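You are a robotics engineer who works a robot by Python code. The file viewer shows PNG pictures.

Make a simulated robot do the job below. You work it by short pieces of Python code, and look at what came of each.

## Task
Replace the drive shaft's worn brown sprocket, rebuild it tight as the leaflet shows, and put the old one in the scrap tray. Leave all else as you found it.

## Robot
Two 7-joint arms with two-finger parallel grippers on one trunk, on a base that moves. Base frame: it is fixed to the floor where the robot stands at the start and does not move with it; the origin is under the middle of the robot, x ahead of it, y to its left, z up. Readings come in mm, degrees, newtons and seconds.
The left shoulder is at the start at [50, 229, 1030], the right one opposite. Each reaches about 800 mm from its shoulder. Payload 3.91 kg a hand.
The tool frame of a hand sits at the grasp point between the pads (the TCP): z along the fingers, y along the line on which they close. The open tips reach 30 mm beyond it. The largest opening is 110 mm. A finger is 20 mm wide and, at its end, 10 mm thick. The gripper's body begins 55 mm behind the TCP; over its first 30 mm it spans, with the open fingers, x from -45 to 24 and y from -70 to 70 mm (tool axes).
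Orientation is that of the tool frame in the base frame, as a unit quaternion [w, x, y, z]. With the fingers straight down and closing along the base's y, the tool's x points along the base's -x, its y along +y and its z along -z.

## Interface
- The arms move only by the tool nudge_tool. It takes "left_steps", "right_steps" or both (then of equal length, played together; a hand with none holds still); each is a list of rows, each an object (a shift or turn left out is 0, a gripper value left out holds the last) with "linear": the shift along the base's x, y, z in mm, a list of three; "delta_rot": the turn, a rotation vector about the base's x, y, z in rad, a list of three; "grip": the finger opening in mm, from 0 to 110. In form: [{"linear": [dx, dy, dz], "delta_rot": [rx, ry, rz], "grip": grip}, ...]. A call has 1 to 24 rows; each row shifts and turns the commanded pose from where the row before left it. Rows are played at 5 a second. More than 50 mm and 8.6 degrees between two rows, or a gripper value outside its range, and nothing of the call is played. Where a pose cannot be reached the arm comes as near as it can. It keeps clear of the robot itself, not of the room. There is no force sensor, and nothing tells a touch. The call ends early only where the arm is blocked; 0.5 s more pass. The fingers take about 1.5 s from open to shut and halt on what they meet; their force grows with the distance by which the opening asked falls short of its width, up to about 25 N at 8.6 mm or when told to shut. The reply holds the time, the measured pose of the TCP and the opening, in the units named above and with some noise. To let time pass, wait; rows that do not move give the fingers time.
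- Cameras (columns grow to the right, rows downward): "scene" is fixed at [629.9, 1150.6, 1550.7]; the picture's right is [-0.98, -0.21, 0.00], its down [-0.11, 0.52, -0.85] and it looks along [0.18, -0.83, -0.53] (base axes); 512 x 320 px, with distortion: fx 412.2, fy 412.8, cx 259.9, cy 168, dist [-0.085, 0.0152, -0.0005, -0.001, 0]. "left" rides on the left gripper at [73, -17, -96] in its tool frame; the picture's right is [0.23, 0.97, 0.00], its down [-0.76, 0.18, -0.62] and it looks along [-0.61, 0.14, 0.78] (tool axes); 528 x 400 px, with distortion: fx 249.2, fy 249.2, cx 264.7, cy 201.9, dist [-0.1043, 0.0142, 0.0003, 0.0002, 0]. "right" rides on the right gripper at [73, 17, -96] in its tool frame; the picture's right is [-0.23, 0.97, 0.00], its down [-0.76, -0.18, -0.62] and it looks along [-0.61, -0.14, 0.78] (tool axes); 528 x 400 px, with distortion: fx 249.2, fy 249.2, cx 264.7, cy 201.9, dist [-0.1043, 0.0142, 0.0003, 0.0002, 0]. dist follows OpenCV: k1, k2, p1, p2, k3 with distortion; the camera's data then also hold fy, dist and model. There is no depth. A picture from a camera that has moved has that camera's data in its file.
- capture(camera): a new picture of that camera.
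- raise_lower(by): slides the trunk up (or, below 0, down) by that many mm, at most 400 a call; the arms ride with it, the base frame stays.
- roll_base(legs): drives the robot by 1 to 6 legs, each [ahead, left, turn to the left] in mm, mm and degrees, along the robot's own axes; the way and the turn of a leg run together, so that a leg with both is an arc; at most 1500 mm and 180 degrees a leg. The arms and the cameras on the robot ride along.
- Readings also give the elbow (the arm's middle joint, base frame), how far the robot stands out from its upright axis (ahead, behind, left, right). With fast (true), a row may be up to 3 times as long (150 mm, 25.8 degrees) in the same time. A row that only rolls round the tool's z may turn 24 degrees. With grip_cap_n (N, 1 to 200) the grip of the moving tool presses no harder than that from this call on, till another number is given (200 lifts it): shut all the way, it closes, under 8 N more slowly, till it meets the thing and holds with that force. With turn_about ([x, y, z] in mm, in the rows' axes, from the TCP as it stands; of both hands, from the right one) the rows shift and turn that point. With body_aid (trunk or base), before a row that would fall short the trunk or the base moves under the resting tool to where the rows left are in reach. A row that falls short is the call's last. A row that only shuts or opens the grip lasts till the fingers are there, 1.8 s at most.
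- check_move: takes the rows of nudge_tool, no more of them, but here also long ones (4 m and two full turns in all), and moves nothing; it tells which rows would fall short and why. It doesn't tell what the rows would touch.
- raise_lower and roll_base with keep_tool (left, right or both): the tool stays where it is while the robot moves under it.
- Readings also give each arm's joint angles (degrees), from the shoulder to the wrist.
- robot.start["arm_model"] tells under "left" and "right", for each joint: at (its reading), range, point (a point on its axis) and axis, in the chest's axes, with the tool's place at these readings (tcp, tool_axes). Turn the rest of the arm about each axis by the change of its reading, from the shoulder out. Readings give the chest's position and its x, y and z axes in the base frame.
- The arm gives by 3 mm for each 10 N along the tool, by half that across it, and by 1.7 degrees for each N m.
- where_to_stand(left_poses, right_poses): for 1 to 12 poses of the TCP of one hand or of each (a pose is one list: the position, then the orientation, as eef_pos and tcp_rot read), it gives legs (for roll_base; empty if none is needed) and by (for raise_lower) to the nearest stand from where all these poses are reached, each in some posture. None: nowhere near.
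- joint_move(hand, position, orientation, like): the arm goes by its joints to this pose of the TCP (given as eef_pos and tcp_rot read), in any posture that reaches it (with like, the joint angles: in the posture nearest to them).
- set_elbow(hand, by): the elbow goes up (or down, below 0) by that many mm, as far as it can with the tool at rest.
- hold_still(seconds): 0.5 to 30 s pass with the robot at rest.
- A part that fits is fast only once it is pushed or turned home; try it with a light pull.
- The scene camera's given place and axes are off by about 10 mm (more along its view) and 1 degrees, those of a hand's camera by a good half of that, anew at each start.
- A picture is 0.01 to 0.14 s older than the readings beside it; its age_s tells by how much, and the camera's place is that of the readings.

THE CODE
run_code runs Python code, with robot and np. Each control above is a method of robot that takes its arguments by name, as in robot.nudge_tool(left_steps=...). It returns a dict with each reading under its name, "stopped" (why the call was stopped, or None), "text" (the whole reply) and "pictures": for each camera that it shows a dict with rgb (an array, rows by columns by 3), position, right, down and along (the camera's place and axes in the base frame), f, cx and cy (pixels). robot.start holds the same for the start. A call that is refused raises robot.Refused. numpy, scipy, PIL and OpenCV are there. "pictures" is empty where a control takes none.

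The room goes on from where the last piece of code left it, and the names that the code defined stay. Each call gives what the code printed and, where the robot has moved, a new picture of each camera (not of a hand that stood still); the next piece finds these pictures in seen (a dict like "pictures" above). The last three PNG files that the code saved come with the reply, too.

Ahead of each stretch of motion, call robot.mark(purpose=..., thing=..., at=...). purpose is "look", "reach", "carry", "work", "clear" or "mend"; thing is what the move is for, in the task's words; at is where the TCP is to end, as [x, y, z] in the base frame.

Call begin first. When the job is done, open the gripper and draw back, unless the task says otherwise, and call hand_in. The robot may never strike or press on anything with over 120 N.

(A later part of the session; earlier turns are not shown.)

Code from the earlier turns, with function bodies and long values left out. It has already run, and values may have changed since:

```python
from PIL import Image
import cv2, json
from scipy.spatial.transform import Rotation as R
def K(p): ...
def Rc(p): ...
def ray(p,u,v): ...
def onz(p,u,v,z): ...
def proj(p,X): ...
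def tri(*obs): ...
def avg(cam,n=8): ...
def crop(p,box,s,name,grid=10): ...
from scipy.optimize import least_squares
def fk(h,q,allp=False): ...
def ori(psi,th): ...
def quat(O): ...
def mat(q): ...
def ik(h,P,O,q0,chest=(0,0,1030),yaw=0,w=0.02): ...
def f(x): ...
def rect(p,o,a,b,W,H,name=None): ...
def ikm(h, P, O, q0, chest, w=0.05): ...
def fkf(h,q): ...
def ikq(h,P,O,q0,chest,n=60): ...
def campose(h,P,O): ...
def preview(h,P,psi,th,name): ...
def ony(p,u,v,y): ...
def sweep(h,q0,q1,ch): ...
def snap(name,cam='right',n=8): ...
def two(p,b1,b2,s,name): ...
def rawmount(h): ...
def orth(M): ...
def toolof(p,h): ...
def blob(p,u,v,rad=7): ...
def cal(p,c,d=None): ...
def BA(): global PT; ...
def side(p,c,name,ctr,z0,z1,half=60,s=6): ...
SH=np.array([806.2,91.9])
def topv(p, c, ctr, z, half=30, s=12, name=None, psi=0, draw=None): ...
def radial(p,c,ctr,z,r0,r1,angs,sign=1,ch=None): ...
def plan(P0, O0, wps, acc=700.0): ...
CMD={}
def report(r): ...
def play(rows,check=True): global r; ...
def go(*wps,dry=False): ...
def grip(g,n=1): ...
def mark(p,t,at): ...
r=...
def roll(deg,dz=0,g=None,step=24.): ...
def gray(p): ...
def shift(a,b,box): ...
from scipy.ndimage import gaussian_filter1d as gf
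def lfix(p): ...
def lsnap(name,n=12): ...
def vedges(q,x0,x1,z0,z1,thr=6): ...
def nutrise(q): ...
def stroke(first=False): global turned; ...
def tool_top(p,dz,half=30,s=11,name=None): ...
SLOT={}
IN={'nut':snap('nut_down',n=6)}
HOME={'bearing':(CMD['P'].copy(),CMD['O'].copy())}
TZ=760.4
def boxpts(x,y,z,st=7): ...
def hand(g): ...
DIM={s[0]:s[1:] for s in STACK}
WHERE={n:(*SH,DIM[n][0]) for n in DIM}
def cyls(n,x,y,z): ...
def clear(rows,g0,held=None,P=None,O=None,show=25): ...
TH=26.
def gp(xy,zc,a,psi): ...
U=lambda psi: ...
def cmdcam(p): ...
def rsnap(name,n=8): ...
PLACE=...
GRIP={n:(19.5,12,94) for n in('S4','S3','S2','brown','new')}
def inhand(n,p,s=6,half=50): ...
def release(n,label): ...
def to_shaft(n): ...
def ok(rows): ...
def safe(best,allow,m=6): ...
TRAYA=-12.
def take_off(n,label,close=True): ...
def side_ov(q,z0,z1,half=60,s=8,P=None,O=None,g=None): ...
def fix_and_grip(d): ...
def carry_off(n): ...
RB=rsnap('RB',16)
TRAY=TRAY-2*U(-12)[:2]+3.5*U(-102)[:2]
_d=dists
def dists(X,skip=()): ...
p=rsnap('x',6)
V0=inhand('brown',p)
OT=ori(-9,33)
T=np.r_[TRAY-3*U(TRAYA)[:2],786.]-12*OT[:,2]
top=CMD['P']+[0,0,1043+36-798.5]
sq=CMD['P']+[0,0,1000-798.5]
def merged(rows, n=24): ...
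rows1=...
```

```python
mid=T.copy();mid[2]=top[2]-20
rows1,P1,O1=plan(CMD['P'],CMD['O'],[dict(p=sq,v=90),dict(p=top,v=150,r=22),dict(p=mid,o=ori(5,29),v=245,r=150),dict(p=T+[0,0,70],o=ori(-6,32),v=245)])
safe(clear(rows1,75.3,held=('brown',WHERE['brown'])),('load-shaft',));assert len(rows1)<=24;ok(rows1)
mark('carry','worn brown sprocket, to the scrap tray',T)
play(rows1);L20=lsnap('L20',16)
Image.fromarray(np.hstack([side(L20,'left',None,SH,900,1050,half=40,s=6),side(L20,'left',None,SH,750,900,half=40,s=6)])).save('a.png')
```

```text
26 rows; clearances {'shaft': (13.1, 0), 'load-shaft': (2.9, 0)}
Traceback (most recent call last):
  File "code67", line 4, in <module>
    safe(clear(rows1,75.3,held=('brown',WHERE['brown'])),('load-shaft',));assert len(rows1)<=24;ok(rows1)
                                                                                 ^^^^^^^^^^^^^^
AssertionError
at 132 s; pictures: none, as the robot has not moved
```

```python
mark('carry','worn brown sprocket, to the scrap tray',T)
top=CMD['P']+[0,0,1043+12-798.5]
go(dict(p=sq,v=85),dict(p=top,v=140))
p=rsnap('x',4);V0=inhand('brown',p)
mid=T.copy();mid[2]=top[2]+12
rows1,P1,O1=plan(CMD['P'],CMD['O'],[dict(p=mid,o=ori(8,29),v=245,r=170),dict(p=T+[0,0,60],o=ori(-7,32.5),v=245),dict(p=T+[0,0,12],o=OT,v=150),dict(p=T,v=45)])
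off=CMD['P']+12*CMD['O'][:,2]-[0,0,19.5]
b=clear(rows1,75.3,held=('brown',tuple(off)));ok(rows1)
Image.fromarray(V0).save('a.png')
safe(b,('tray floor','load-bench','load-tray floor'));assert r['right_finger_gap']>70
play(rows1);L20=lsnap('L20',16)
Image.fromarray(np.hstack([side(L20,'left',None,SH,900,1050,half=40,s=6),side(L20,'left',None,SH,750,900,half=40,s=6)])).save('b.png')
```

```text
t 135.1 stop None pos [ 796.9   85.4 1080.6] err [-0.5 -0.3  0.8] rot err [-0.1 -0.1 -0.3] gap 75.3 q [136.0, 27.8, -139.9, 104.3, 30.1, -9.4, -77.9] chest z 1100.7
15 rows; clearances {'S4': (23.0, 14), 'shaft': (16.6, 1), 'bench': (7.4, 14), 'tray': (11.3, 14), 'tray floor': (4.8, 14), 'load-shaft': (12.8, 1), 'load-bench': (3.3, 14), 'load-tray': (18.2, 14), 'load-tray floor': (0.7, 14)}
t 138.6 stop None pos [ 967.  -180.5  794.1] err [-0.4  0.3  1.6] rot err [-0.1 -0.   0.2] gap 75.3 q [77.2, 26.3, -112.9, 41.4, 35.9, -20.4, -100.0] chest z 1101.1
at 139 s; pictures: scene, right, a.png, b.png
```

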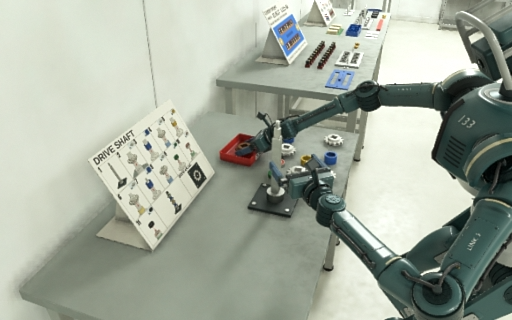

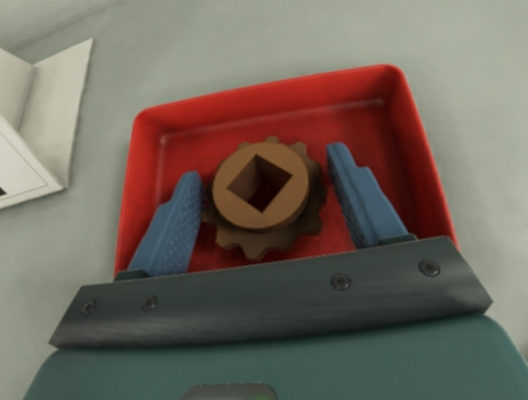

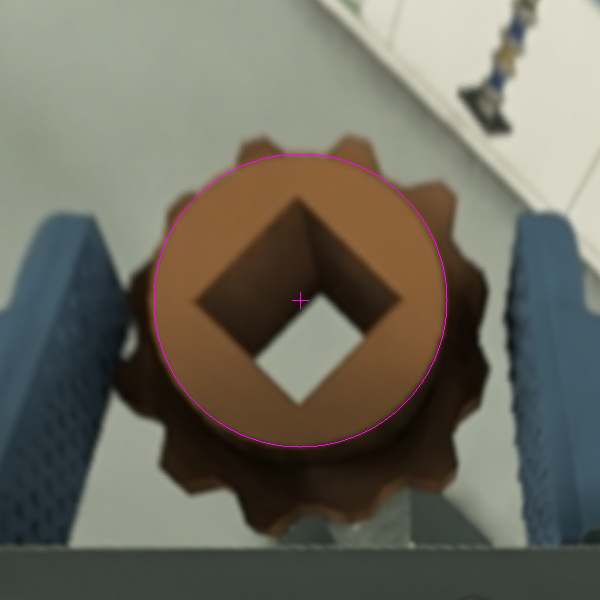

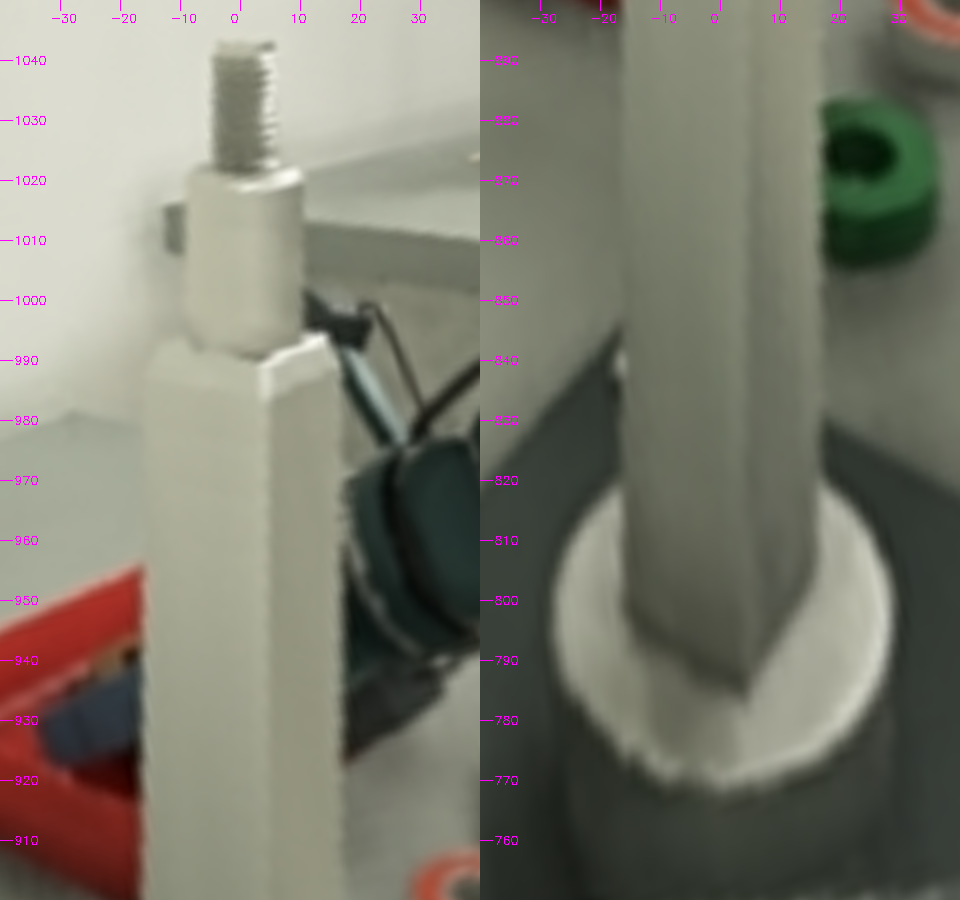

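```python
WHERE['brown']=(*(TRAY-3*U(TRAYA)[:2]),763.);WHERE['new']=(649,-341,TZ)
for psi in(25,-5):
    G,OG=gp((649,-341),TZ+19.5,12,psi)
    wps=[dict(p=CMD['P']+[0,0,70],r=30),dict(p=G+[0,0,95],o=OG,r=60,g=94,v=245),dict(p=G+[0,0,22])]
    rows,_,_=plan(CMD['P'],CMD['O'],wps);clear(rows,88);print(psi,robot.check_move(right_steps=rows)['text'])
    print(robot.check_move(right_steps=rows+[{'linear':[0,0,-22]},{'linear':[0,0,100]},{'linear':[70,200,200],'delta_rot':[0,0,np.radians(38.5-25)*.8]},{'linear':[85,228,0],'delta_rot':[0,0,np.radians(38.5-25)*.2]},{'linear':[0,0,-255]}])['text'])
```

```text
13 rows; clearances {'brown': (7.0, 0), 'new': (11.5, 12), 'bench': (10.4, 0), 'tray': (14.0, 0), 'tray floor': (7.8, 0)}
25 every row is in reach
every row is in reach
12 rows; clearances {'brown': (7.0, 0), 'new': (11.5, 11), 'bench': (10.6, 0), 'tray': (14.2, 0), 'tray floor': (8.0, 0)}
-5 every row is in reach
every row is in reach
at 139 s; pictures: scene
```

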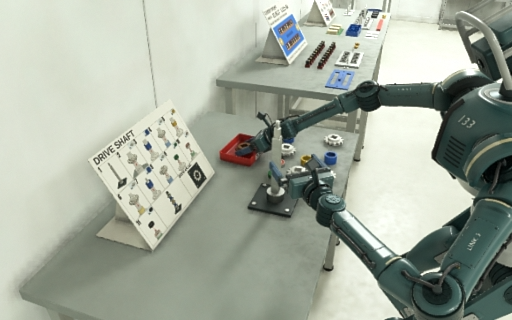

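```python
mark('clear','worn brown sprocket',CMD['P']+[0,0,70]);grip(89)
crop(snap('x',n=3),(100,50,460,300),2,'c.png',0)
G,OG=gp((649,-341),TZ+19.5,12,25)
wps=[dict(p=CMD['P']+[0,0,70],r=30),dict(p=G+[0,0,95],o=OG,r=60,g=94,v=245),dict(p=G+[0,0,22])]
mark('reach','new sprocket',G);go(*wps)
def edgepts(q,ctr,z,segs,sign,span=3.):
    # segs: (point, outward normal) in the plane z; gives the offset of the strongest edge along each normal
    g=q['rgb'].astype(np.float32)@np.array([1,1,1],np.float32)/3 if not callable(sign) else sign(q['rgb'].astype(np.float32))
    ts=np.arange(-span,span+.01,.1);out=[]
    for P,N in segs:
        uv=proj(q,np.c_[P[0]+ts*N[0],P[1]+ts*N[1],np.full(len(ts),z)]).astype(np.float32)
        val=cv2.remap(g,uv[None,:,0],uv[None,:,1],cv2.INTER_CUBIC)[0];d=gf(val,4,order=1,mode='nearest');d=abs(d) if callable(sign) or sign==0 else d*sign
        i=np.argmax(d);out.append((ts[i],d[i]*10))
    return np.array(out)
def fitsq(p,ctr,z,yaw,half=12.1):
    q=cal(p,'right');c=np.array(ctr[:2],float)
    for span in(4.5,2.5,1.5):
        segs=[];A=[]
        for k in range(4):
            N=U(yaw+90*k)[:2];Tn=U(yaw+90*k+90)[:2]
            for t in np.linspace(-8.5,8.5,12): segs.append((c+half*N+t*Tn,N));A.append([N[0],N[1],1,-t])
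        e=edgepts(q,c,z,segs,1,span);A=np.array(A);w=np.clip(e[:,1],0.01,30)
        x=least_squares(lambda x:(A@x-e[:,0])*np.sqrt(w/30),np.zeros(4),loss='soft_l1',f_scale=.15).x
        c=c+x[:2];half+=x[2];yaw+=np.degrees(x[3])
    k=12.1/half;cam=q['position'];X=cam+(np.r_[c,z]-cam)*k
    return dict(c=np.round(c,2),yaw=round(yaw,2),half=round(half,2),X=np.round(X,1),rms=round(float(np.std(A@x-e[:,0])),2))
np.set_printoptions(precision=2)
print('S4',fitsq(IN['S4'],PLACE['S4'],TZ+27.8,38.5-45),'\nS4 free',fitsq(IN['S4_free'],PLACE['S4'],TZ+27.8,38.5-45),'\nS3 free',fitsq(IN['S3_free'],PLACE['S3'],TZ+27.8,38.5-41),'\nS2 free',fitsq(IN['S2_free'],PLACE['S2'],TZ+27.8,32-45))
p=rsnap('x',8);F=fitsq(p,(649,-341),TZ+27.8,-20);print('new',F)
topv(p,'right',F['c'],TZ+27.8,half=50,s=7,psi=F['yaw']+45,draw=[24.5,17.1],name='a.png');
```

```text
t 139.2 stop None pos [ 966.8 -181.2  793.7] err [-0.6 -0.4  1.2] rot err [-0.1 -0.   0.2] gap 89.3 q [77.2, 26.3, -113.0, 41.1, 36.3, -20.2, -100.2] chest z 1101.1
t 143.5 stop None pos [ 640.1 -343.8  806.8] err [ 0.9  1.8 -0.4] rot err [-0.   0.   0.1] gap 94.3 q [109.6, 96.2, -148.0, 91.9, 16.4, 25.8, -125.1] chest z 1101.5
S4 {'c': array([ 821.92, -221.72]), 'yaw': np.float64(-6.07), 'half': np.float64(12.12), 'X': array([ 821.9, -221.8,  788.4]), 'rms': 0.08} 
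S4 free {'c': array([ 821.79, -221.8 ]), 'yaw': np.float64(-6.12), 'half': np.float64(12.1), 'X': array([ 821.8, -221.8,  788.2]), 'rms': 0.08} 
S3 free {'c': array([754.75, -70.02]), 'yaw': np.float64(-1.91), 'half': np.float64(11.95), 'X': array([755.2, -69.3, 786.9]), 'rms': 0.08} 
S2 free {'c': array([660.3 , -74.57]), 'yaw': np.float64(-12.85), 'half': np.float64(12.05), 'X': array([660.5, -74.4, 787.8]), 'rms': 0.09}
new {'c': array([ 647.49, -345.93]), 'yaw': np.float64(-20.61), 'half': np.float64(12.09), 'X': array([ 647.5, -345.9,  788.1]), 'rms': 0.09}
at 144 s; pictures: scene, right, c.png, a.png
```

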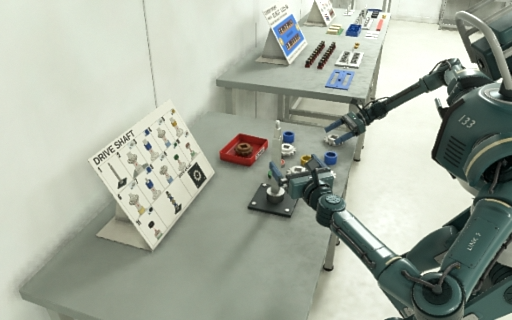

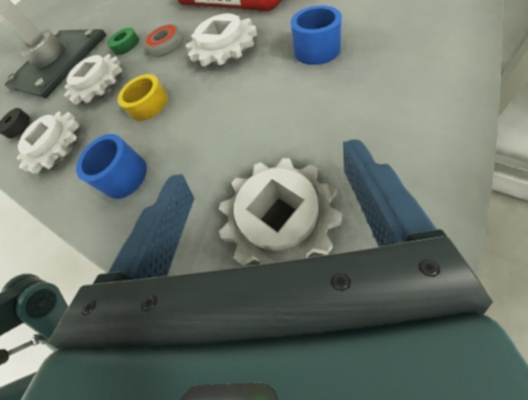

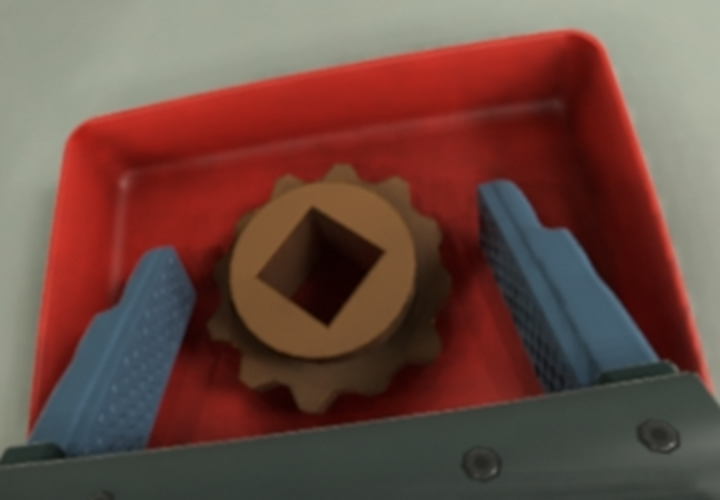

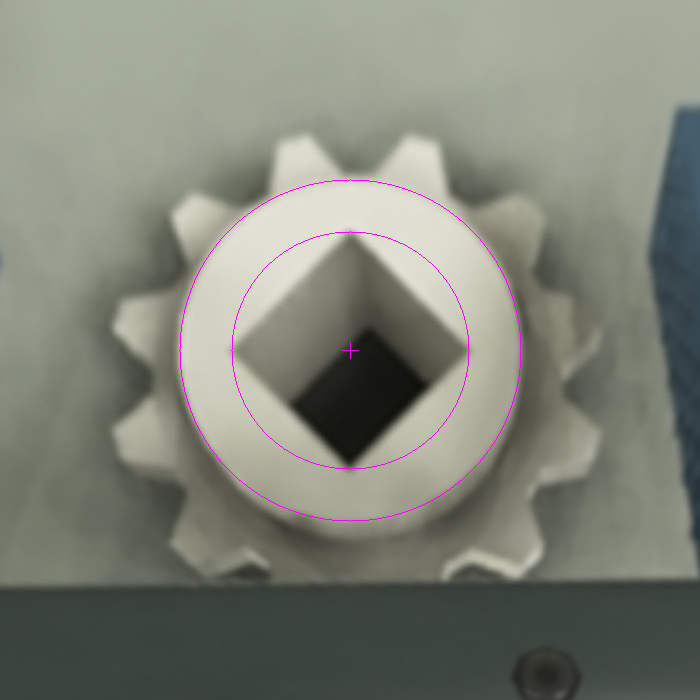

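```python
REL=-44.57
psi=F['yaw']-REL;G,OG=gp(F['c']-0.27*U(psi+90)[:2],TZ+19.5,12,psi);G=np.array(G)
rows,_,_=plan(CMD['P'],CMD['O'],[dict(p=G,o=OG,v=60)]);ok(rows)
mark('reach','new sprocket',G);play(rows+[{'grip':0.}])
def held_sq(n,p):
    hc,a,g=GRIP[n];C=CMD['P']+a*CMD['O'][:,2];psi=np.degrees(np.arctan2(CMD['O'][1,0],CMD['O'][0,0]))
    F=fitsq(p,C[:2],C[2]-hc+27.8,psi+REL);d=F['X']-C
    print('in hand: s',round(d@U(psi),2),'t',round(d@U(psi+90),2),'top dz',round(d[2]+hc-27.8,2),'yaw rel',round(F['yaw']-psi-REL,2),'rms',F['rms']);return F
p=rsnap('x',8);F=held_sq('new',p);Image.fromarray(inhand('new',p)).save('a.png')
def to_hover(n,zb=1025.,psi=38.5,dxy=(0,0)):
    hc,a,g=GRIP[n];H,OH=gp(SH+np.array(dxy),zb+hc,a,psi);top=H+[0,0,1043+30-zb]
    st=CMD['P'].copy();mid=st.copy();mid[2]=top[2]+8;dist=np.linalg.norm((top-st)[:2])
    p0=np.degrees(np.arctan2(CMD['O'][1,0],CMD['O'][0,0]))
    wps=[dict(p=st+[0,0,40],v=150),dict(p=mid,o=ori((p0+psi)/2,TH),v=245,r=min(170,dist-50)),dict(p=top,o=OH,v=245,r=22),dict(p=H,v=80)]
    rows,_,_=plan(CMD['P'],CMD['O'],wps);return rows,H
rows,H=to_hover('new');WHERE['new']=(*F['c'],TZ);b=clear(rows,75,held=('new',WHERE['new']));print(robot.check_move(right_steps=rows)['text'])
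```

```text
t 145.5 stop None pos [ 637.9 -349.3  786. ] err [0.16 1.26 0.84] rot err [ 0.03 -0.29 -0.18] gap 75.2 q [101.1, 90.7, -147.8, 88.8, 37.1, 29.4, -142.0] chest z 1101.5
in hand: s -0.02 t 0.2 top dz -0.7 yaw rel 0.06 rms 0.11
21 rows; clearances {'bench': (5.8, 0), 'load-shaft': (14.4, 20), 'load-bench': (3.2, 0)}
every row is in reach
at 146 s; pictures: scene, right, a.png
```

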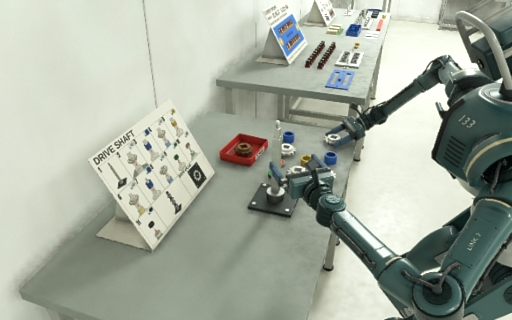

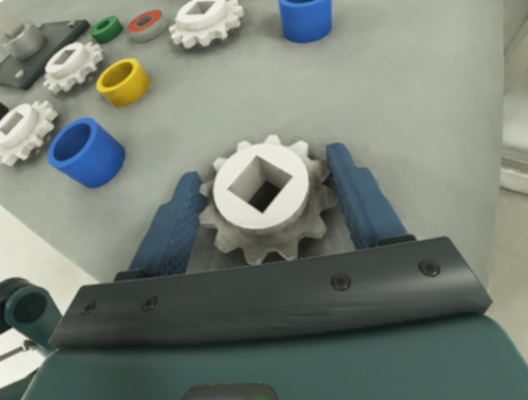

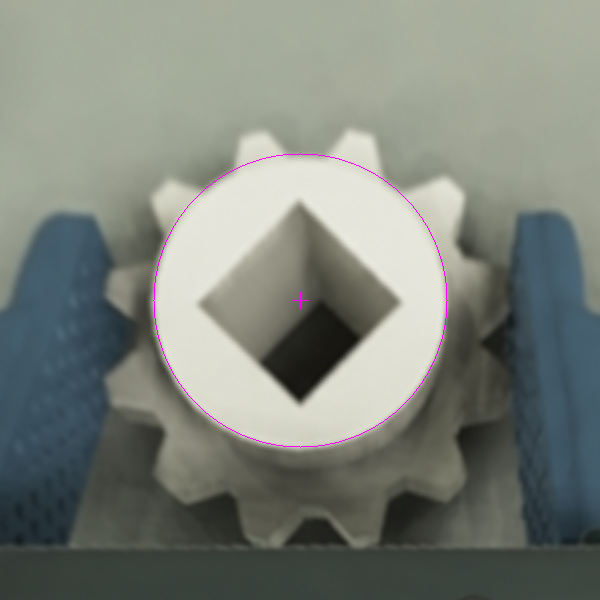

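```python
mark('carry','new sprocket',gp(SH,798.5+19.5,12,38.5)[0])
play(rows);WHERE['new']=None
p=rsnap('x',8);Lh=lsnap('Lh',10);F=held_sq('new',p)
Image.fromarray(np.hstack([inhand('new',p,s=10,half=30),topv(p,'right',SH,1042.7,half=30,s=10,psi=38.5,draw=[5.3])])).save('a.png')
Image.fromarray(side_ov(Lh,980,1065,half=50,s=10)).save('b.png')
```

```text
t 150.1 stop None pos [ 797.7   86.7 1049.9] err [-0.06  1.51  0.14] rot err [-0.02 -0.22 -0.02] gap 75.2 q [70.6, 37.6, -58.8, 105.1, -126.7, 52.5, 26.7] chest z 1099.9
in hand: s -0.23 t 0.19 top dz -0.2 yaw rel -0.15 rms 0.12
at 150 s; pictures: scene, right, a.png, b.png
```

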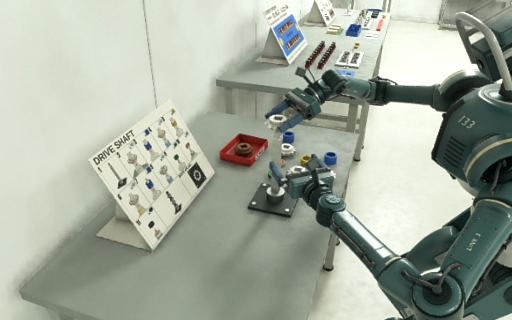

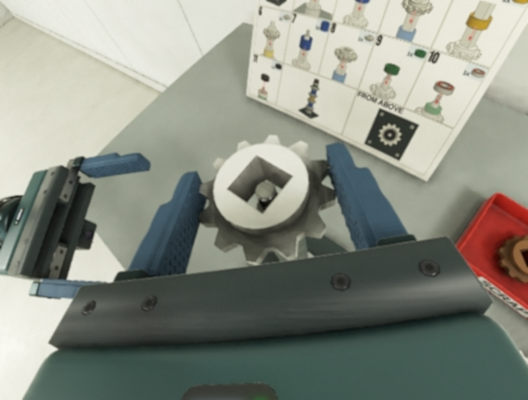

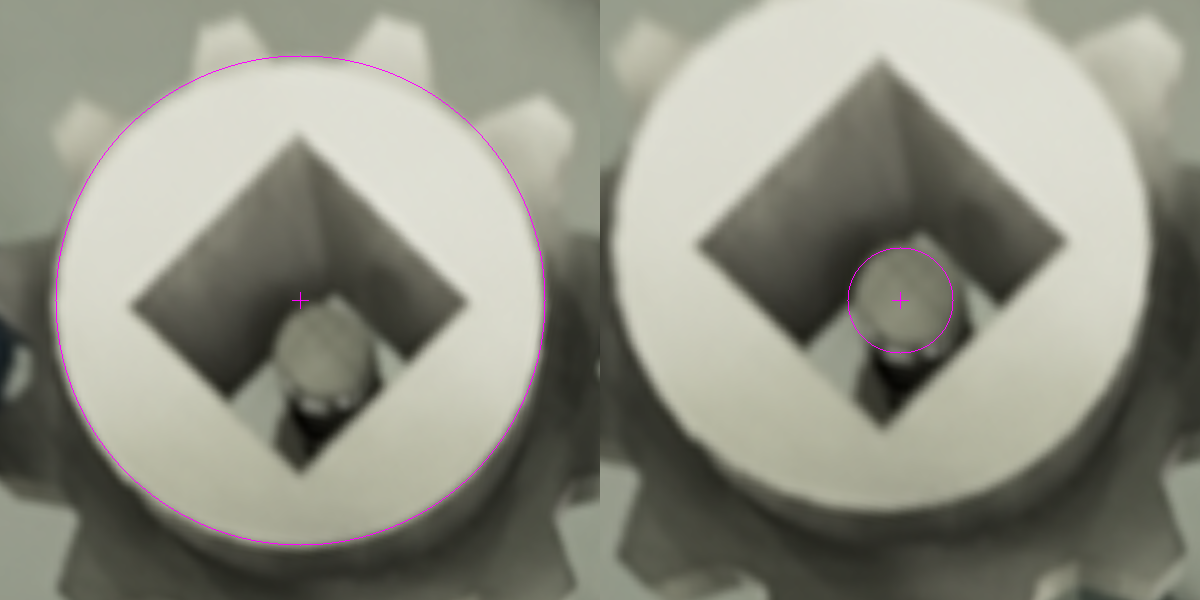

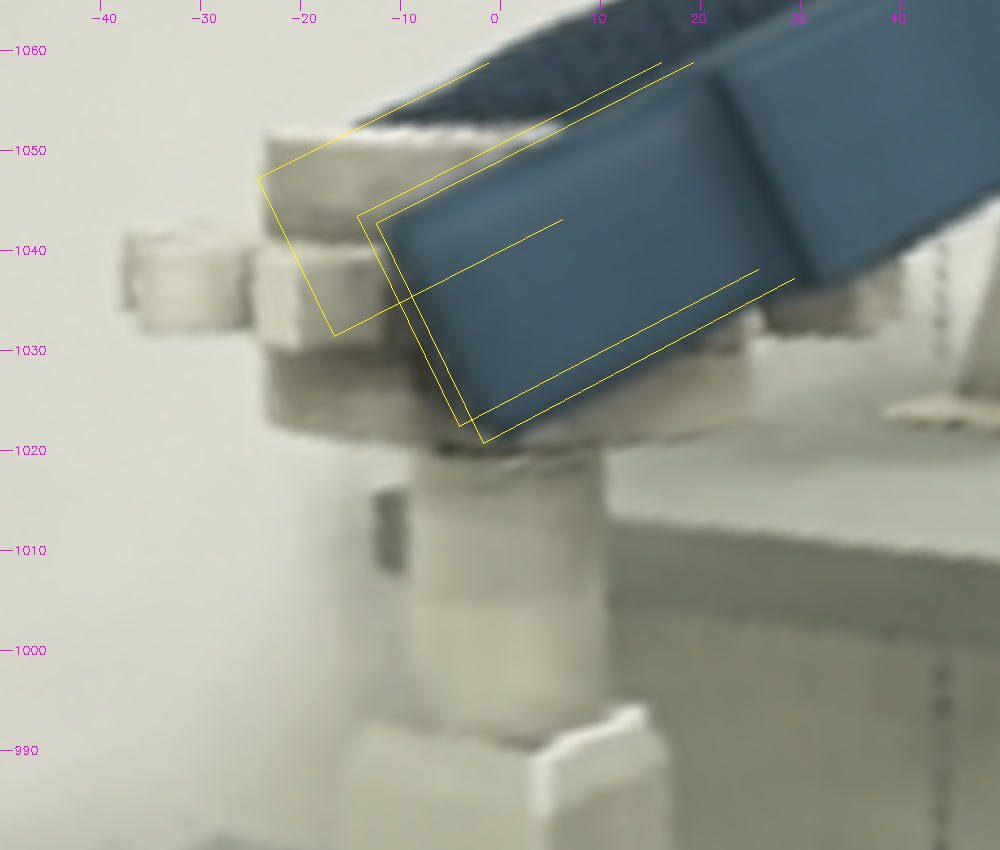

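```python
corr=0.3*U(38.5)-0.4*U(128.5)
P=CMD['P']+corr
go(dict(p=P+[0,0,-22],v=70),dict(p=P+[0,0,-50],v=35))
p=rsnap('x',6);Lh=lsnap('Lh',8)
Image.fromarray(inhand('new',p)).save('a.png');Image.fromarray(side_ov(Lh,945,1030,half=50,s=8)).save('b.png')
print(robot.check_move(right_steps=plan(CMD['P'],CMD['O'],[dict(p=CMD['P']-[0,0,176],v=85)])[0])['text'])
```

```text
t 151.8 stop None pos [ 797.7   85.8 1001. ] err [-0.54  0.74  1.24] rot err [-0.05 -0.13  0.  ] gap 75.2 q [64.4, 38.2, -60.1, 105.2, -132.0, 47.7, 27.0] chest z 1099.9
every row is in reach
at 152 s; pictures: scene, right, a.png, b.png
```

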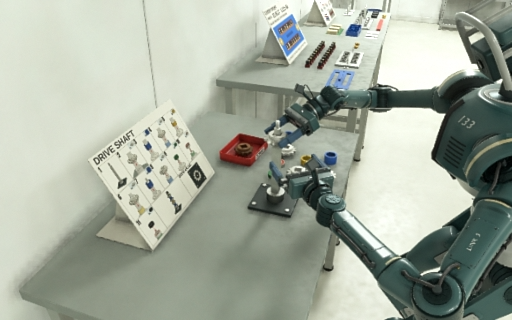

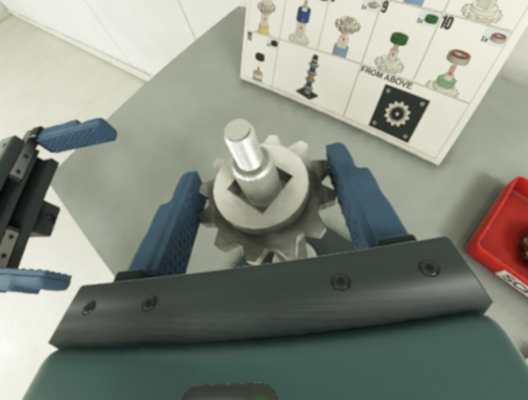

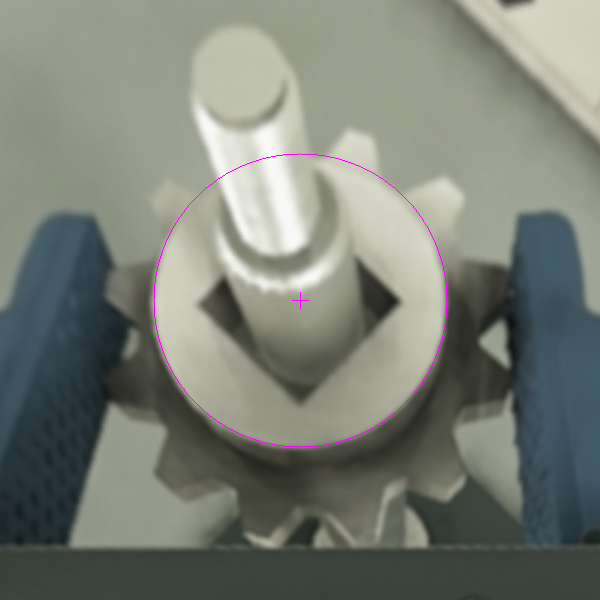

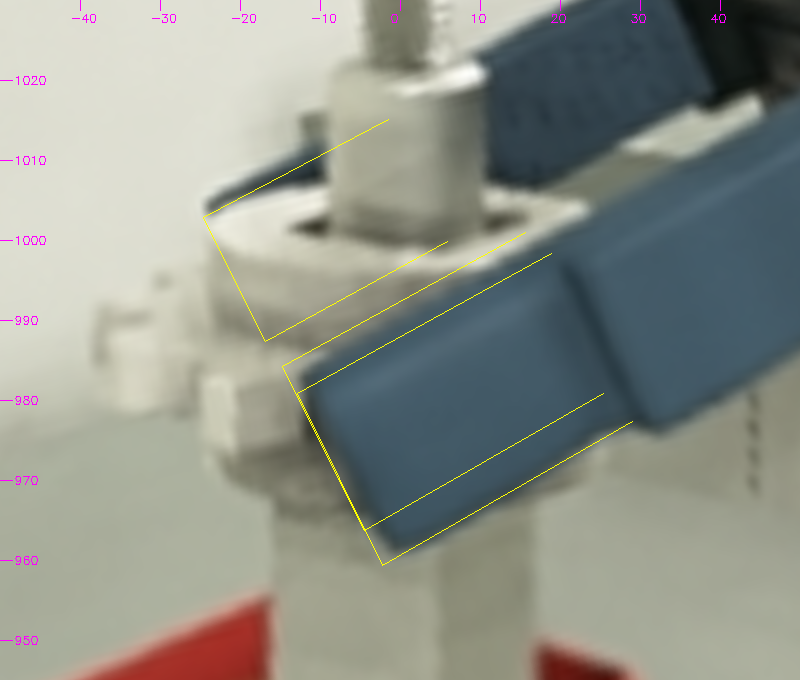

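```python
def seat(n,press=0.6,v=85):
    hc,a,g=GRIP[n];G,_=gp(SH,DIM[n][0]+hc,a,38.5);T=CMD['P'].copy();T[2]=G[2]-press
    wps=([dict(p=T+[0,0,8],v=v)] if CMD['P'][2]>T[2]+10 else [])+[dict(p=T,v=30)]
    rows,_,_=plan(CMD['P'],CMD['O'],wps);ok(rows);play(rows)
seat('new')
p=rsnap('x',6);Lh=lsnap('Lh',8)
Image.fromarray(np.hstack([inhand('new',p),inhand('brown',RB)])).save('a.png');Image.fromarray(side_ov(Lh,760,860,half=50,s=8)).save('b.png')
```

```text
t 154.7 stop None pos [797.8  85.  825.8] err [-0.44 -0.06  3.14] rot err [-0.05 -0.13  0.  ] gap 75.2 q [46.0, 35.1, -64.3, 94.1, -149.2, 28.0, 27.2] chest z 1100.3
at 155 s; pictures: scene, right, a.png, b.png
```

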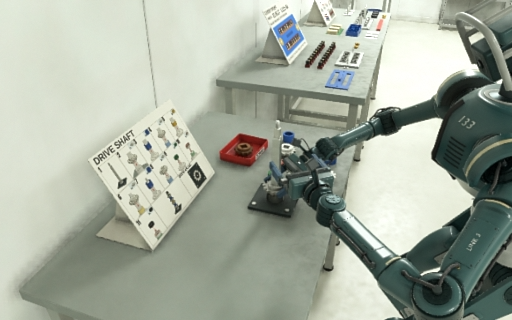

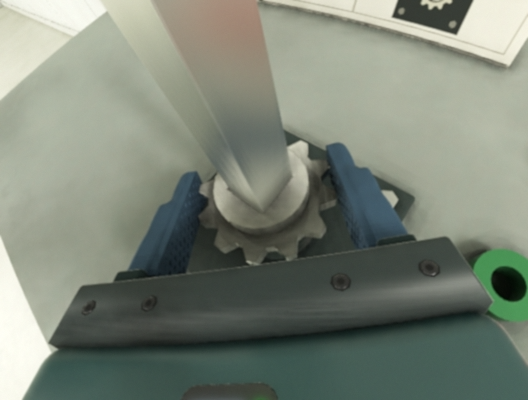

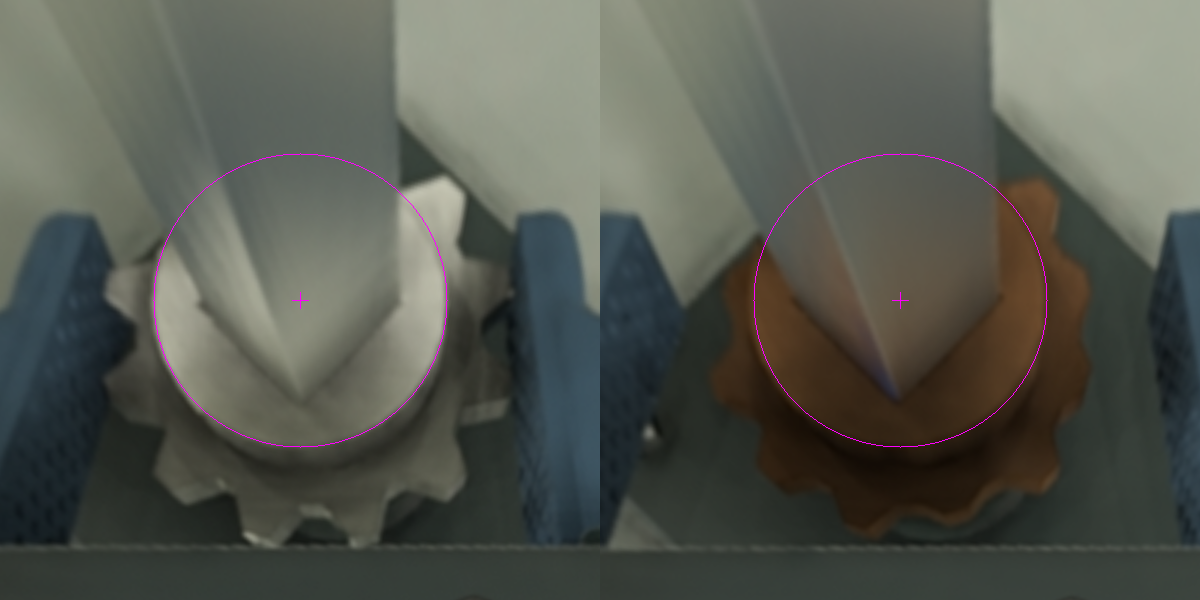

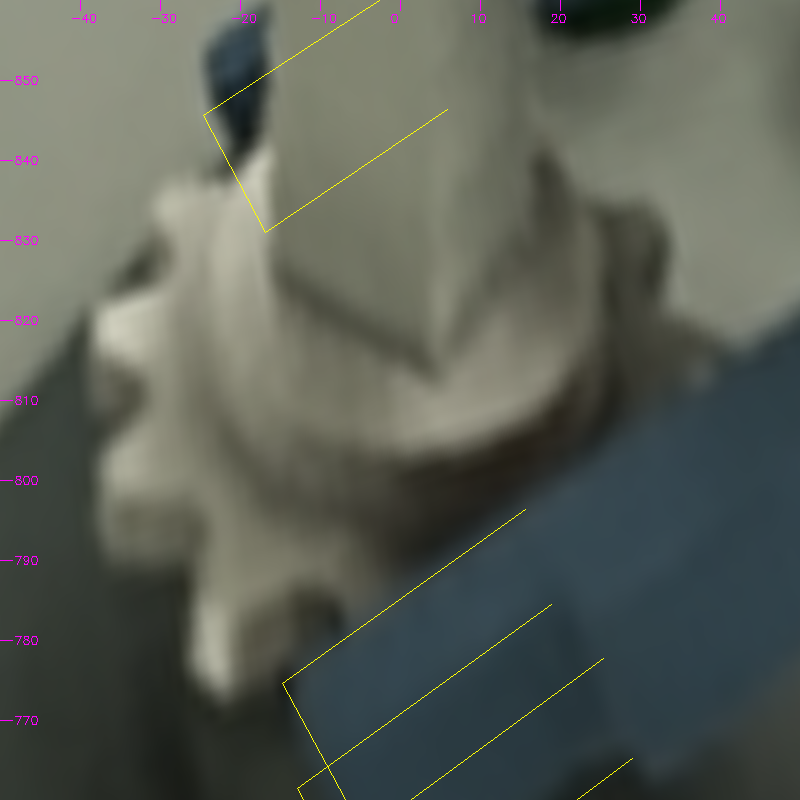

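```python
def fitcirc(p,ctr,z,r0,sign=1,angs=None,rtrue=None,spans=(3.5,2,1.2)):
    q=cal(p,'right');c=np.array(ctr[:2],float);rr=r0;angs=np.arange(0,360,7.5) if angs is None else np.array(angs,float)
    for span in spans:
        N=np.c_[np.cos(np.radians(angs)),np.sin(np.radians(angs))];e=edgepts(q,c,z,[(c+rr*n,n) for n in N],sign,span)
        A=np.c_[N,np.ones(len(N))];w=np.clip(e[:,1],0.01,15)
        x=least_squares(lambda x:(A@x-e[:,0])*np.sqrt(w/15),np.zeros(3),loss='soft_l1',f_scale=.15).x;c=c+x[:2];rr+=x[2]
    k=(rtrue or r0)/rr;cam=q['position'];X=cam+(np.r_[c,z]-cam)*k
    return dict(c=np.round(c,2),r=round(float(rr),2),X=np.round(X,1),rms=round(float(np.median(abs(A@x-e[:,0]))),2))
for n in('blue2','yellow','blue1'):
    h=DIM[n][1]-DIM[n][0]
    for k in(n,n+'_free'): print(k,fitcirc(IN[k],PLACE[n],TZ+h,17.))
    print(SLOT[n][0])
```

```text
blue2 {'c': array([ 828.2 , -324.65]), 'r': 17.07, 'X': array([ 827.9, -324.8,  792.6]), 'rms': 0.05}
blue2_free {'c': array([ 827.97, -324.7 ]), 'r': 17.0, 'X': array([ 828. , -324.7,  792.2]), 'rms': 0.01}
[ 810.22 -327.66  787.97]
yellow {'c': array([ 734.57, -167.84]), 'r': 17.03, 'X': array([ 734.5, -167.9,  781.6]), 'rms': 0.08}
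yellow_free {'c': array([ 733.03, -168.76]), 'r': 16.62, 'X': array([ 734.4, -168. ,  778.8]), 'rms': 0.01}
[ 717.64 -172.65  785.87]
blue1 {'c': array([ 650.42, -194.54]), 'r': 17.1, 'X': array([ 650. , -194.7,  793. ]), 'rms': 0.01}
blue1_free {'c': array([ 648.25, -195.74]), 'r': 16.85, 'X': array([ 648.8, -195.5,  791.4]), 'rms': 0.02}
[ 632.3  -198.12  787.67]
at 155 s; pictures: none, as the robot has not moved
```

```python
CMD['P'][2]+=0.7
REST={'blue1':(648.8,-195.5,10),'yellow':(734.4,-168.0,15),'blue2':(828.0,-324.7,8.5)}
for n,yw in(('S2',32-45),('S3',38.5-41),('S4',38.5-45)):
    F=fitsq(IN[n+'_free'],PLACE[n],TZ+27.8,yw);ps=F['yaw']-REL;c=F['X'][:2]-0.27*U(ps+90)[:2];REST[n]=(c[0],c[1],ps)
print(REST)
def from_shaft(n,g0):
    hc,a,g=GRIP[n];x,y,psi=REST[n];T,OT=gp((x,y),TZ+hc,a,psi)
    back=CMD['P']-85*U(38.5)+[0,0,22]
    wps=[dict(p=back,v=150,r=35),dict(p=T+[0,0,62]-12*U(psi),o=OT,r=25,g=g,v=245),dict(p=T+[0,0,15],v=150),dict(p=T,v=70)]
    rows,_,_=plan(CMD['P'],CMD['O'],wps);safe(clear(rows,g0),('bench',));ok(rows);return rows,T
def held_rd(n,p):
    hc,a,g=GRIP[n];h=DIM[n][1]-DIM[n][0];C=CMD['P']+a*CMD['O'][:,2];psi=np.degrees(np.arctan2(CMD['O'][1,0],CMD['O'][0,0]))
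    F=fitcirc(p,C[:2],C[2]-hc+h,17.);d=F['X']-C;F['s']=d@U(psi);F['t']=d@U(psi+90);F['dz']=d[2]+hc-h
    print('in hand: s',round(F['s'],2),'t',round(F['t'],2),'top dz',round(F['dz'],2),'rms',F['rms']);return F
def next_pick(prev,plabel,n,label):
    WHERE[prev]=(*SH,DIM[prev][0]);rows,T=from_shaft(n,GRIP[prev][2])
    mark('clear',plabel,CMD['P']-85*U(38.5));grip(GRIP[prev][2])
    mark('reach',label,T);play(rows)
    p=rsnap('x',6);(held_sq if DIM[n][2]>30 else held_rd)(n,p);return p
p=next_pick('new','new sprocket','blue1','lower blue spacer');Ls=lsnap('Ls',8)
Image.fromarray(inhand('blue1',p)).save('a.png')
```

```text
{'blue1': (648.8, -195.5, 10), 'yellow': (734.4, -168.0, 15), 'blue2': (828.0, -324.7, 8.5), 'S2': (np.float64(660.6419575242021), np.float64(-74.62966946101386), np.float64(31.72)), 'S3': (np.float64(755.382964538117), np.float64(-69.49855472241087), np.float64(42.660000000000004)), 'S4': (np.float64(821.9678944902131), np.float64(-222.01145079842857), np.float64(38.45))}
13 rows; clearances {'blue1': (7.2, 11), 'new': (7.6, 0), 'shaft': (20.3, 0), 'bench': (5.6, 12)}
t 155.2 stop None pos [797.8  86.4 824.3] err [-0.44  1.34  0.94] rot err [ 0.07 -0.19  0.04] gap 94.1 q [45.7, 34.9, -64.3, 93.8, -149.5, 27.7, 27.2] chest z 1100.2
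t 158.2 stop None pos [ 630.9 -199.1  788. ] err [-0.2  -0.48 -0.17] rot err [0.1  0.11 0.22] gap 60.0 q [-30.9, 45.9, 7.1, 120.9, -153.5, 23.3, 17.9] chest z 1100.8
in hand: s 1.81 t 1.61 top dz 0.0 rms 0.01
at 158 s; pictures: scene, right, a.png
```

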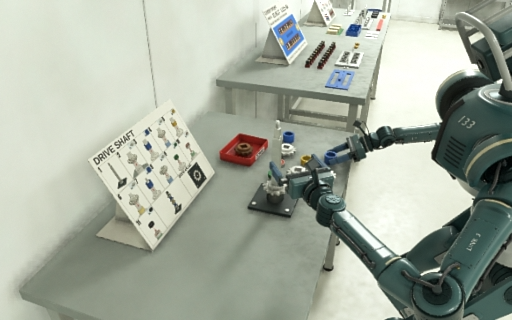

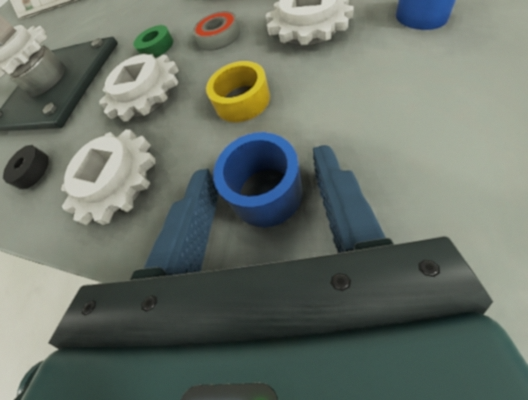

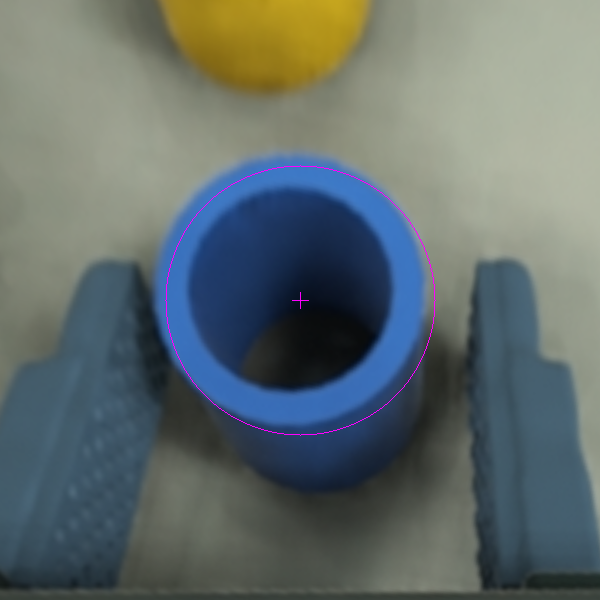

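```python
def cur_psi(): return np.degrees(np.arctan2(CMD['O'][1,0],CMD['O'][0,0]))
def centre_grip(n,p,thr=0.8):
    sq_=DIM[n][2]>30;hc,a,g=GRIP[n];C=CMD['P']+a*CMD['O'][:,2];psi=cur_psi()
    F=(held_sq if sq_ else held_rd)(n,p);d=F['X']-C-0.25*U(psi+90);d[2]=np.clip(d[2]+hc-(DIM[n][1]-DIM[n][0]),-1,2)
    dy=F['yaw']-psi-REL if sq_ else 0
    rows=[{'linear':d.tolist(),'delta_rot':[0,0,float(np.radians(dy))]}] if np.linalg.norm(d[:2])>thr or abs(dy)>.5 else []
    play(rows+[{'grip':0.}]);p=rsnap('x',6);F=(held_sq if sq_ else held_rd)(n,p)
    C=CMD['P']+a*CMD['O'][:,2];d=F['X']-C;F['s']=d@U(cur_psi());F['t']=d@U(cur_psi()+90);F['dyaw']=F['yaw']-cur_psi()-REL if sq_ else 0
    WHERE[n]=(*F['X'][:2],TZ);return F
def bring(n,label,F,zb=1025.):
    rows,H=to_hover(n,zb,38.5-F['dyaw'],(-F['s']*U(38.5)-F['t']*U(128.5))[:2])
    safe(clear(rows,r['right_finger_gap'],held=(n,WHERE[n])),('bench','load-bench','shaft'));ok(merged(rows))
    mark('carry',label,gp(SH,DIM[n][0]+GRIP[n][0],GRIP[n][1],38.5)[0]);play(rows);WHERE[n]=None
    p=rsnap('x',8);Lh=lsnap('Lh',10);F=(held_sq if DIM[n][2]>30 else held_rd)(n,p);print('bore centre - shaft: s',(F['X'][:2]-SH)@U(38.5)[:2],'t',(F['X'][:2]-SH)@U(128.5)[:2])
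    Image.fromarray(np.hstack([inhand(n,p,s=10,half=30),topv(p,'right',SH,1042.7,half=30,s=10,psi=38.5,draw=[5.3])])).save('a.png')
    Image.fromarray(side_ov(Lh,1000,1065,half=50,s=10)).save('b.png');return F
F=centre_grip('blue1',p)
F=bring('blue1','lower blue spacer',F)
```

```text
in hand: s 1.81 t 1.61 top dz 0.0 rms 0.01
t 159.3 stop None pos [ 632.6 -198.1  789.1] err [-0.04 -1.13  0.93] rot err [0.1  0.11 0.22] gap 44.7 q [-30.1, 44.1, 7.4, 121.0, -151.5, 24.6, 14.6] chest z 1099.5
in hand: s 0.1 t 0.23 top dz -0.7 rms 0.01
18 rows; clearances {'shaft': (15.2, 17), 'bench': (8.8, 0), 'load-shaft': (12.9, 17), 'load-bench': (3.1, 0)}
t 163.3 stop None pos [ 791.3   81.6 1052.8] err [-0.9   1.13  0.03] rot err [-0.19  0.15 -0.17] gap 44.7 q [-61.5, 140.6, 60.6, 106.7, -129.2, 22.3, 65.2] chest z 1099.1
in hand: s 0.1 t 0.23 top dz -0.7 rms 0.09
bore centre - shaft: s 0.0 t 0.0
at 163 s; pictures: scene, right, a.png, b.png
```

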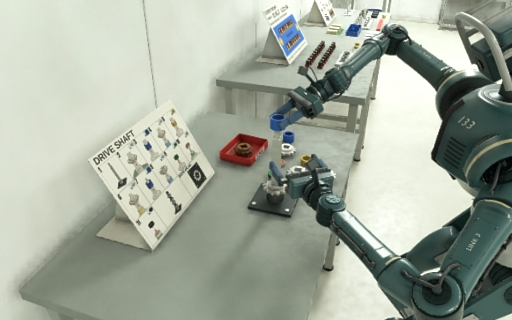

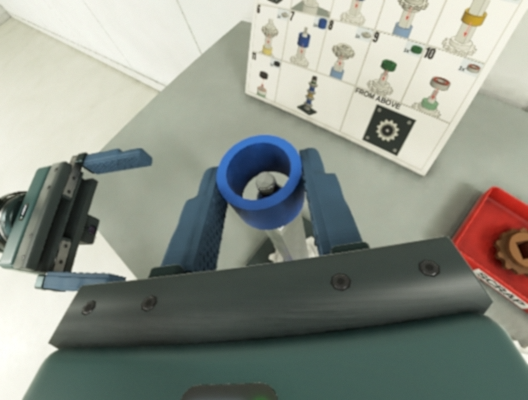

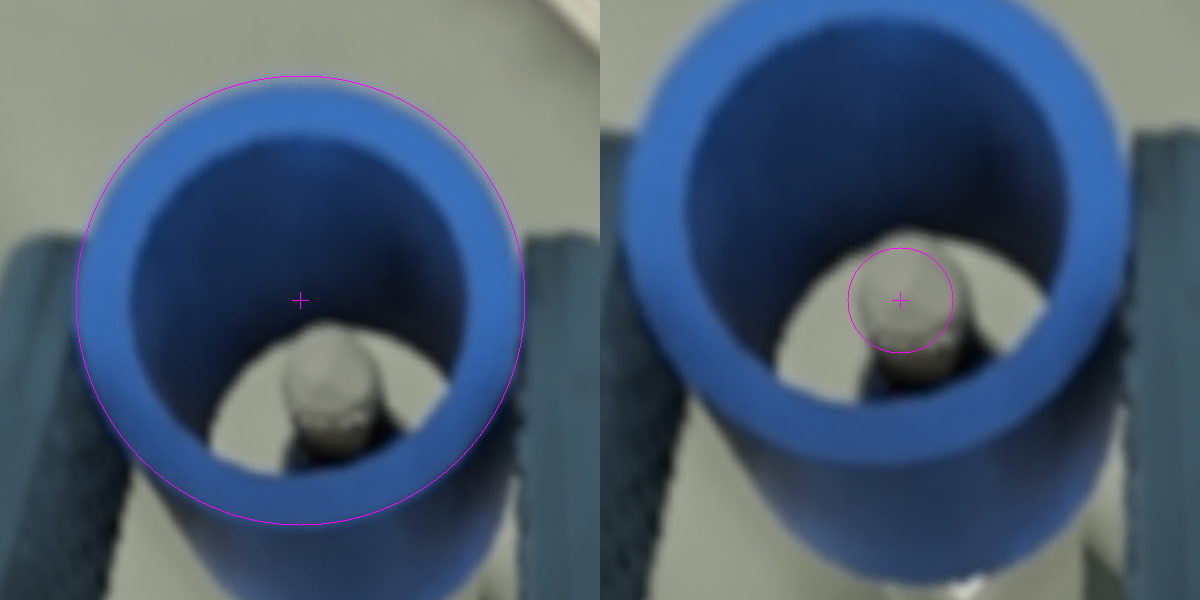

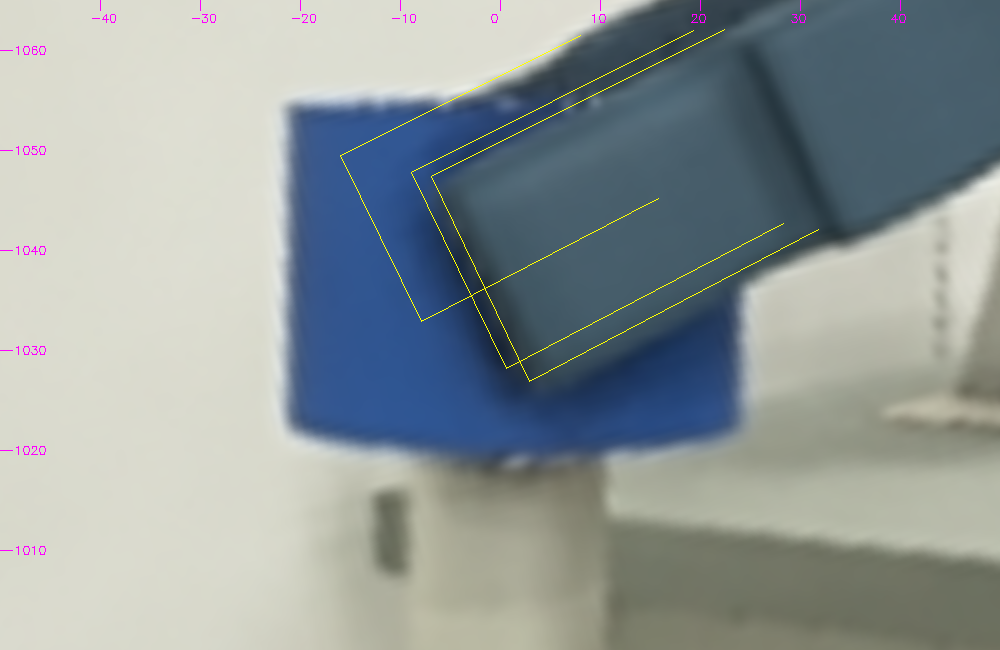

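```python
print(r['right_elbow'])
rows=plan(CMD['P'],CMD['O'],[dict(p=CMD['P']-[0,0,198],v=85)])[0]
print(robot.check_move(right_steps=rows)['text'])
ch=np.array(r['chest position'])
for z in(1052,980,920,854):
    print(z,*ikq('right',[792,80.5,z],CMD['O'],r['right_joint angles'],ch))
```

```text
[491.0, -261.7, 1211.2]
right hand would fall short: row 6, 7, 8, 9, 10, 11, 12, 13 (row 6: joint 1, 5 at its end (1 is at the shoulder); short by 14.0 mm and 0.0 degrees; another posture of the arm reaches the last pose; with body_aid the robot looks for a place from which the rows are in reach)
1052 [ -57.61  142.31   55.16  106.59 -133.36   18.83   72.11] 0.0 5 [ 488.83 -256.93 1226.13]
980 [ -66.    142.36   54.93  106.68 -159.3    20.44   90.87] 22.2 0 [ 504.91 -257.07 1192.35]
920 [ -66.    140.65   58.56  107.06 -164.     23.4    96.12] 121.2 0 [ 500.14 -263.83 1191.33]
854 [ -66.    137.64   63.24  109.54 -164.     26.14   99.98] 227.4 0 [ 490.93 -276.15 1188.79]
at 163 s; pictures: scene
```

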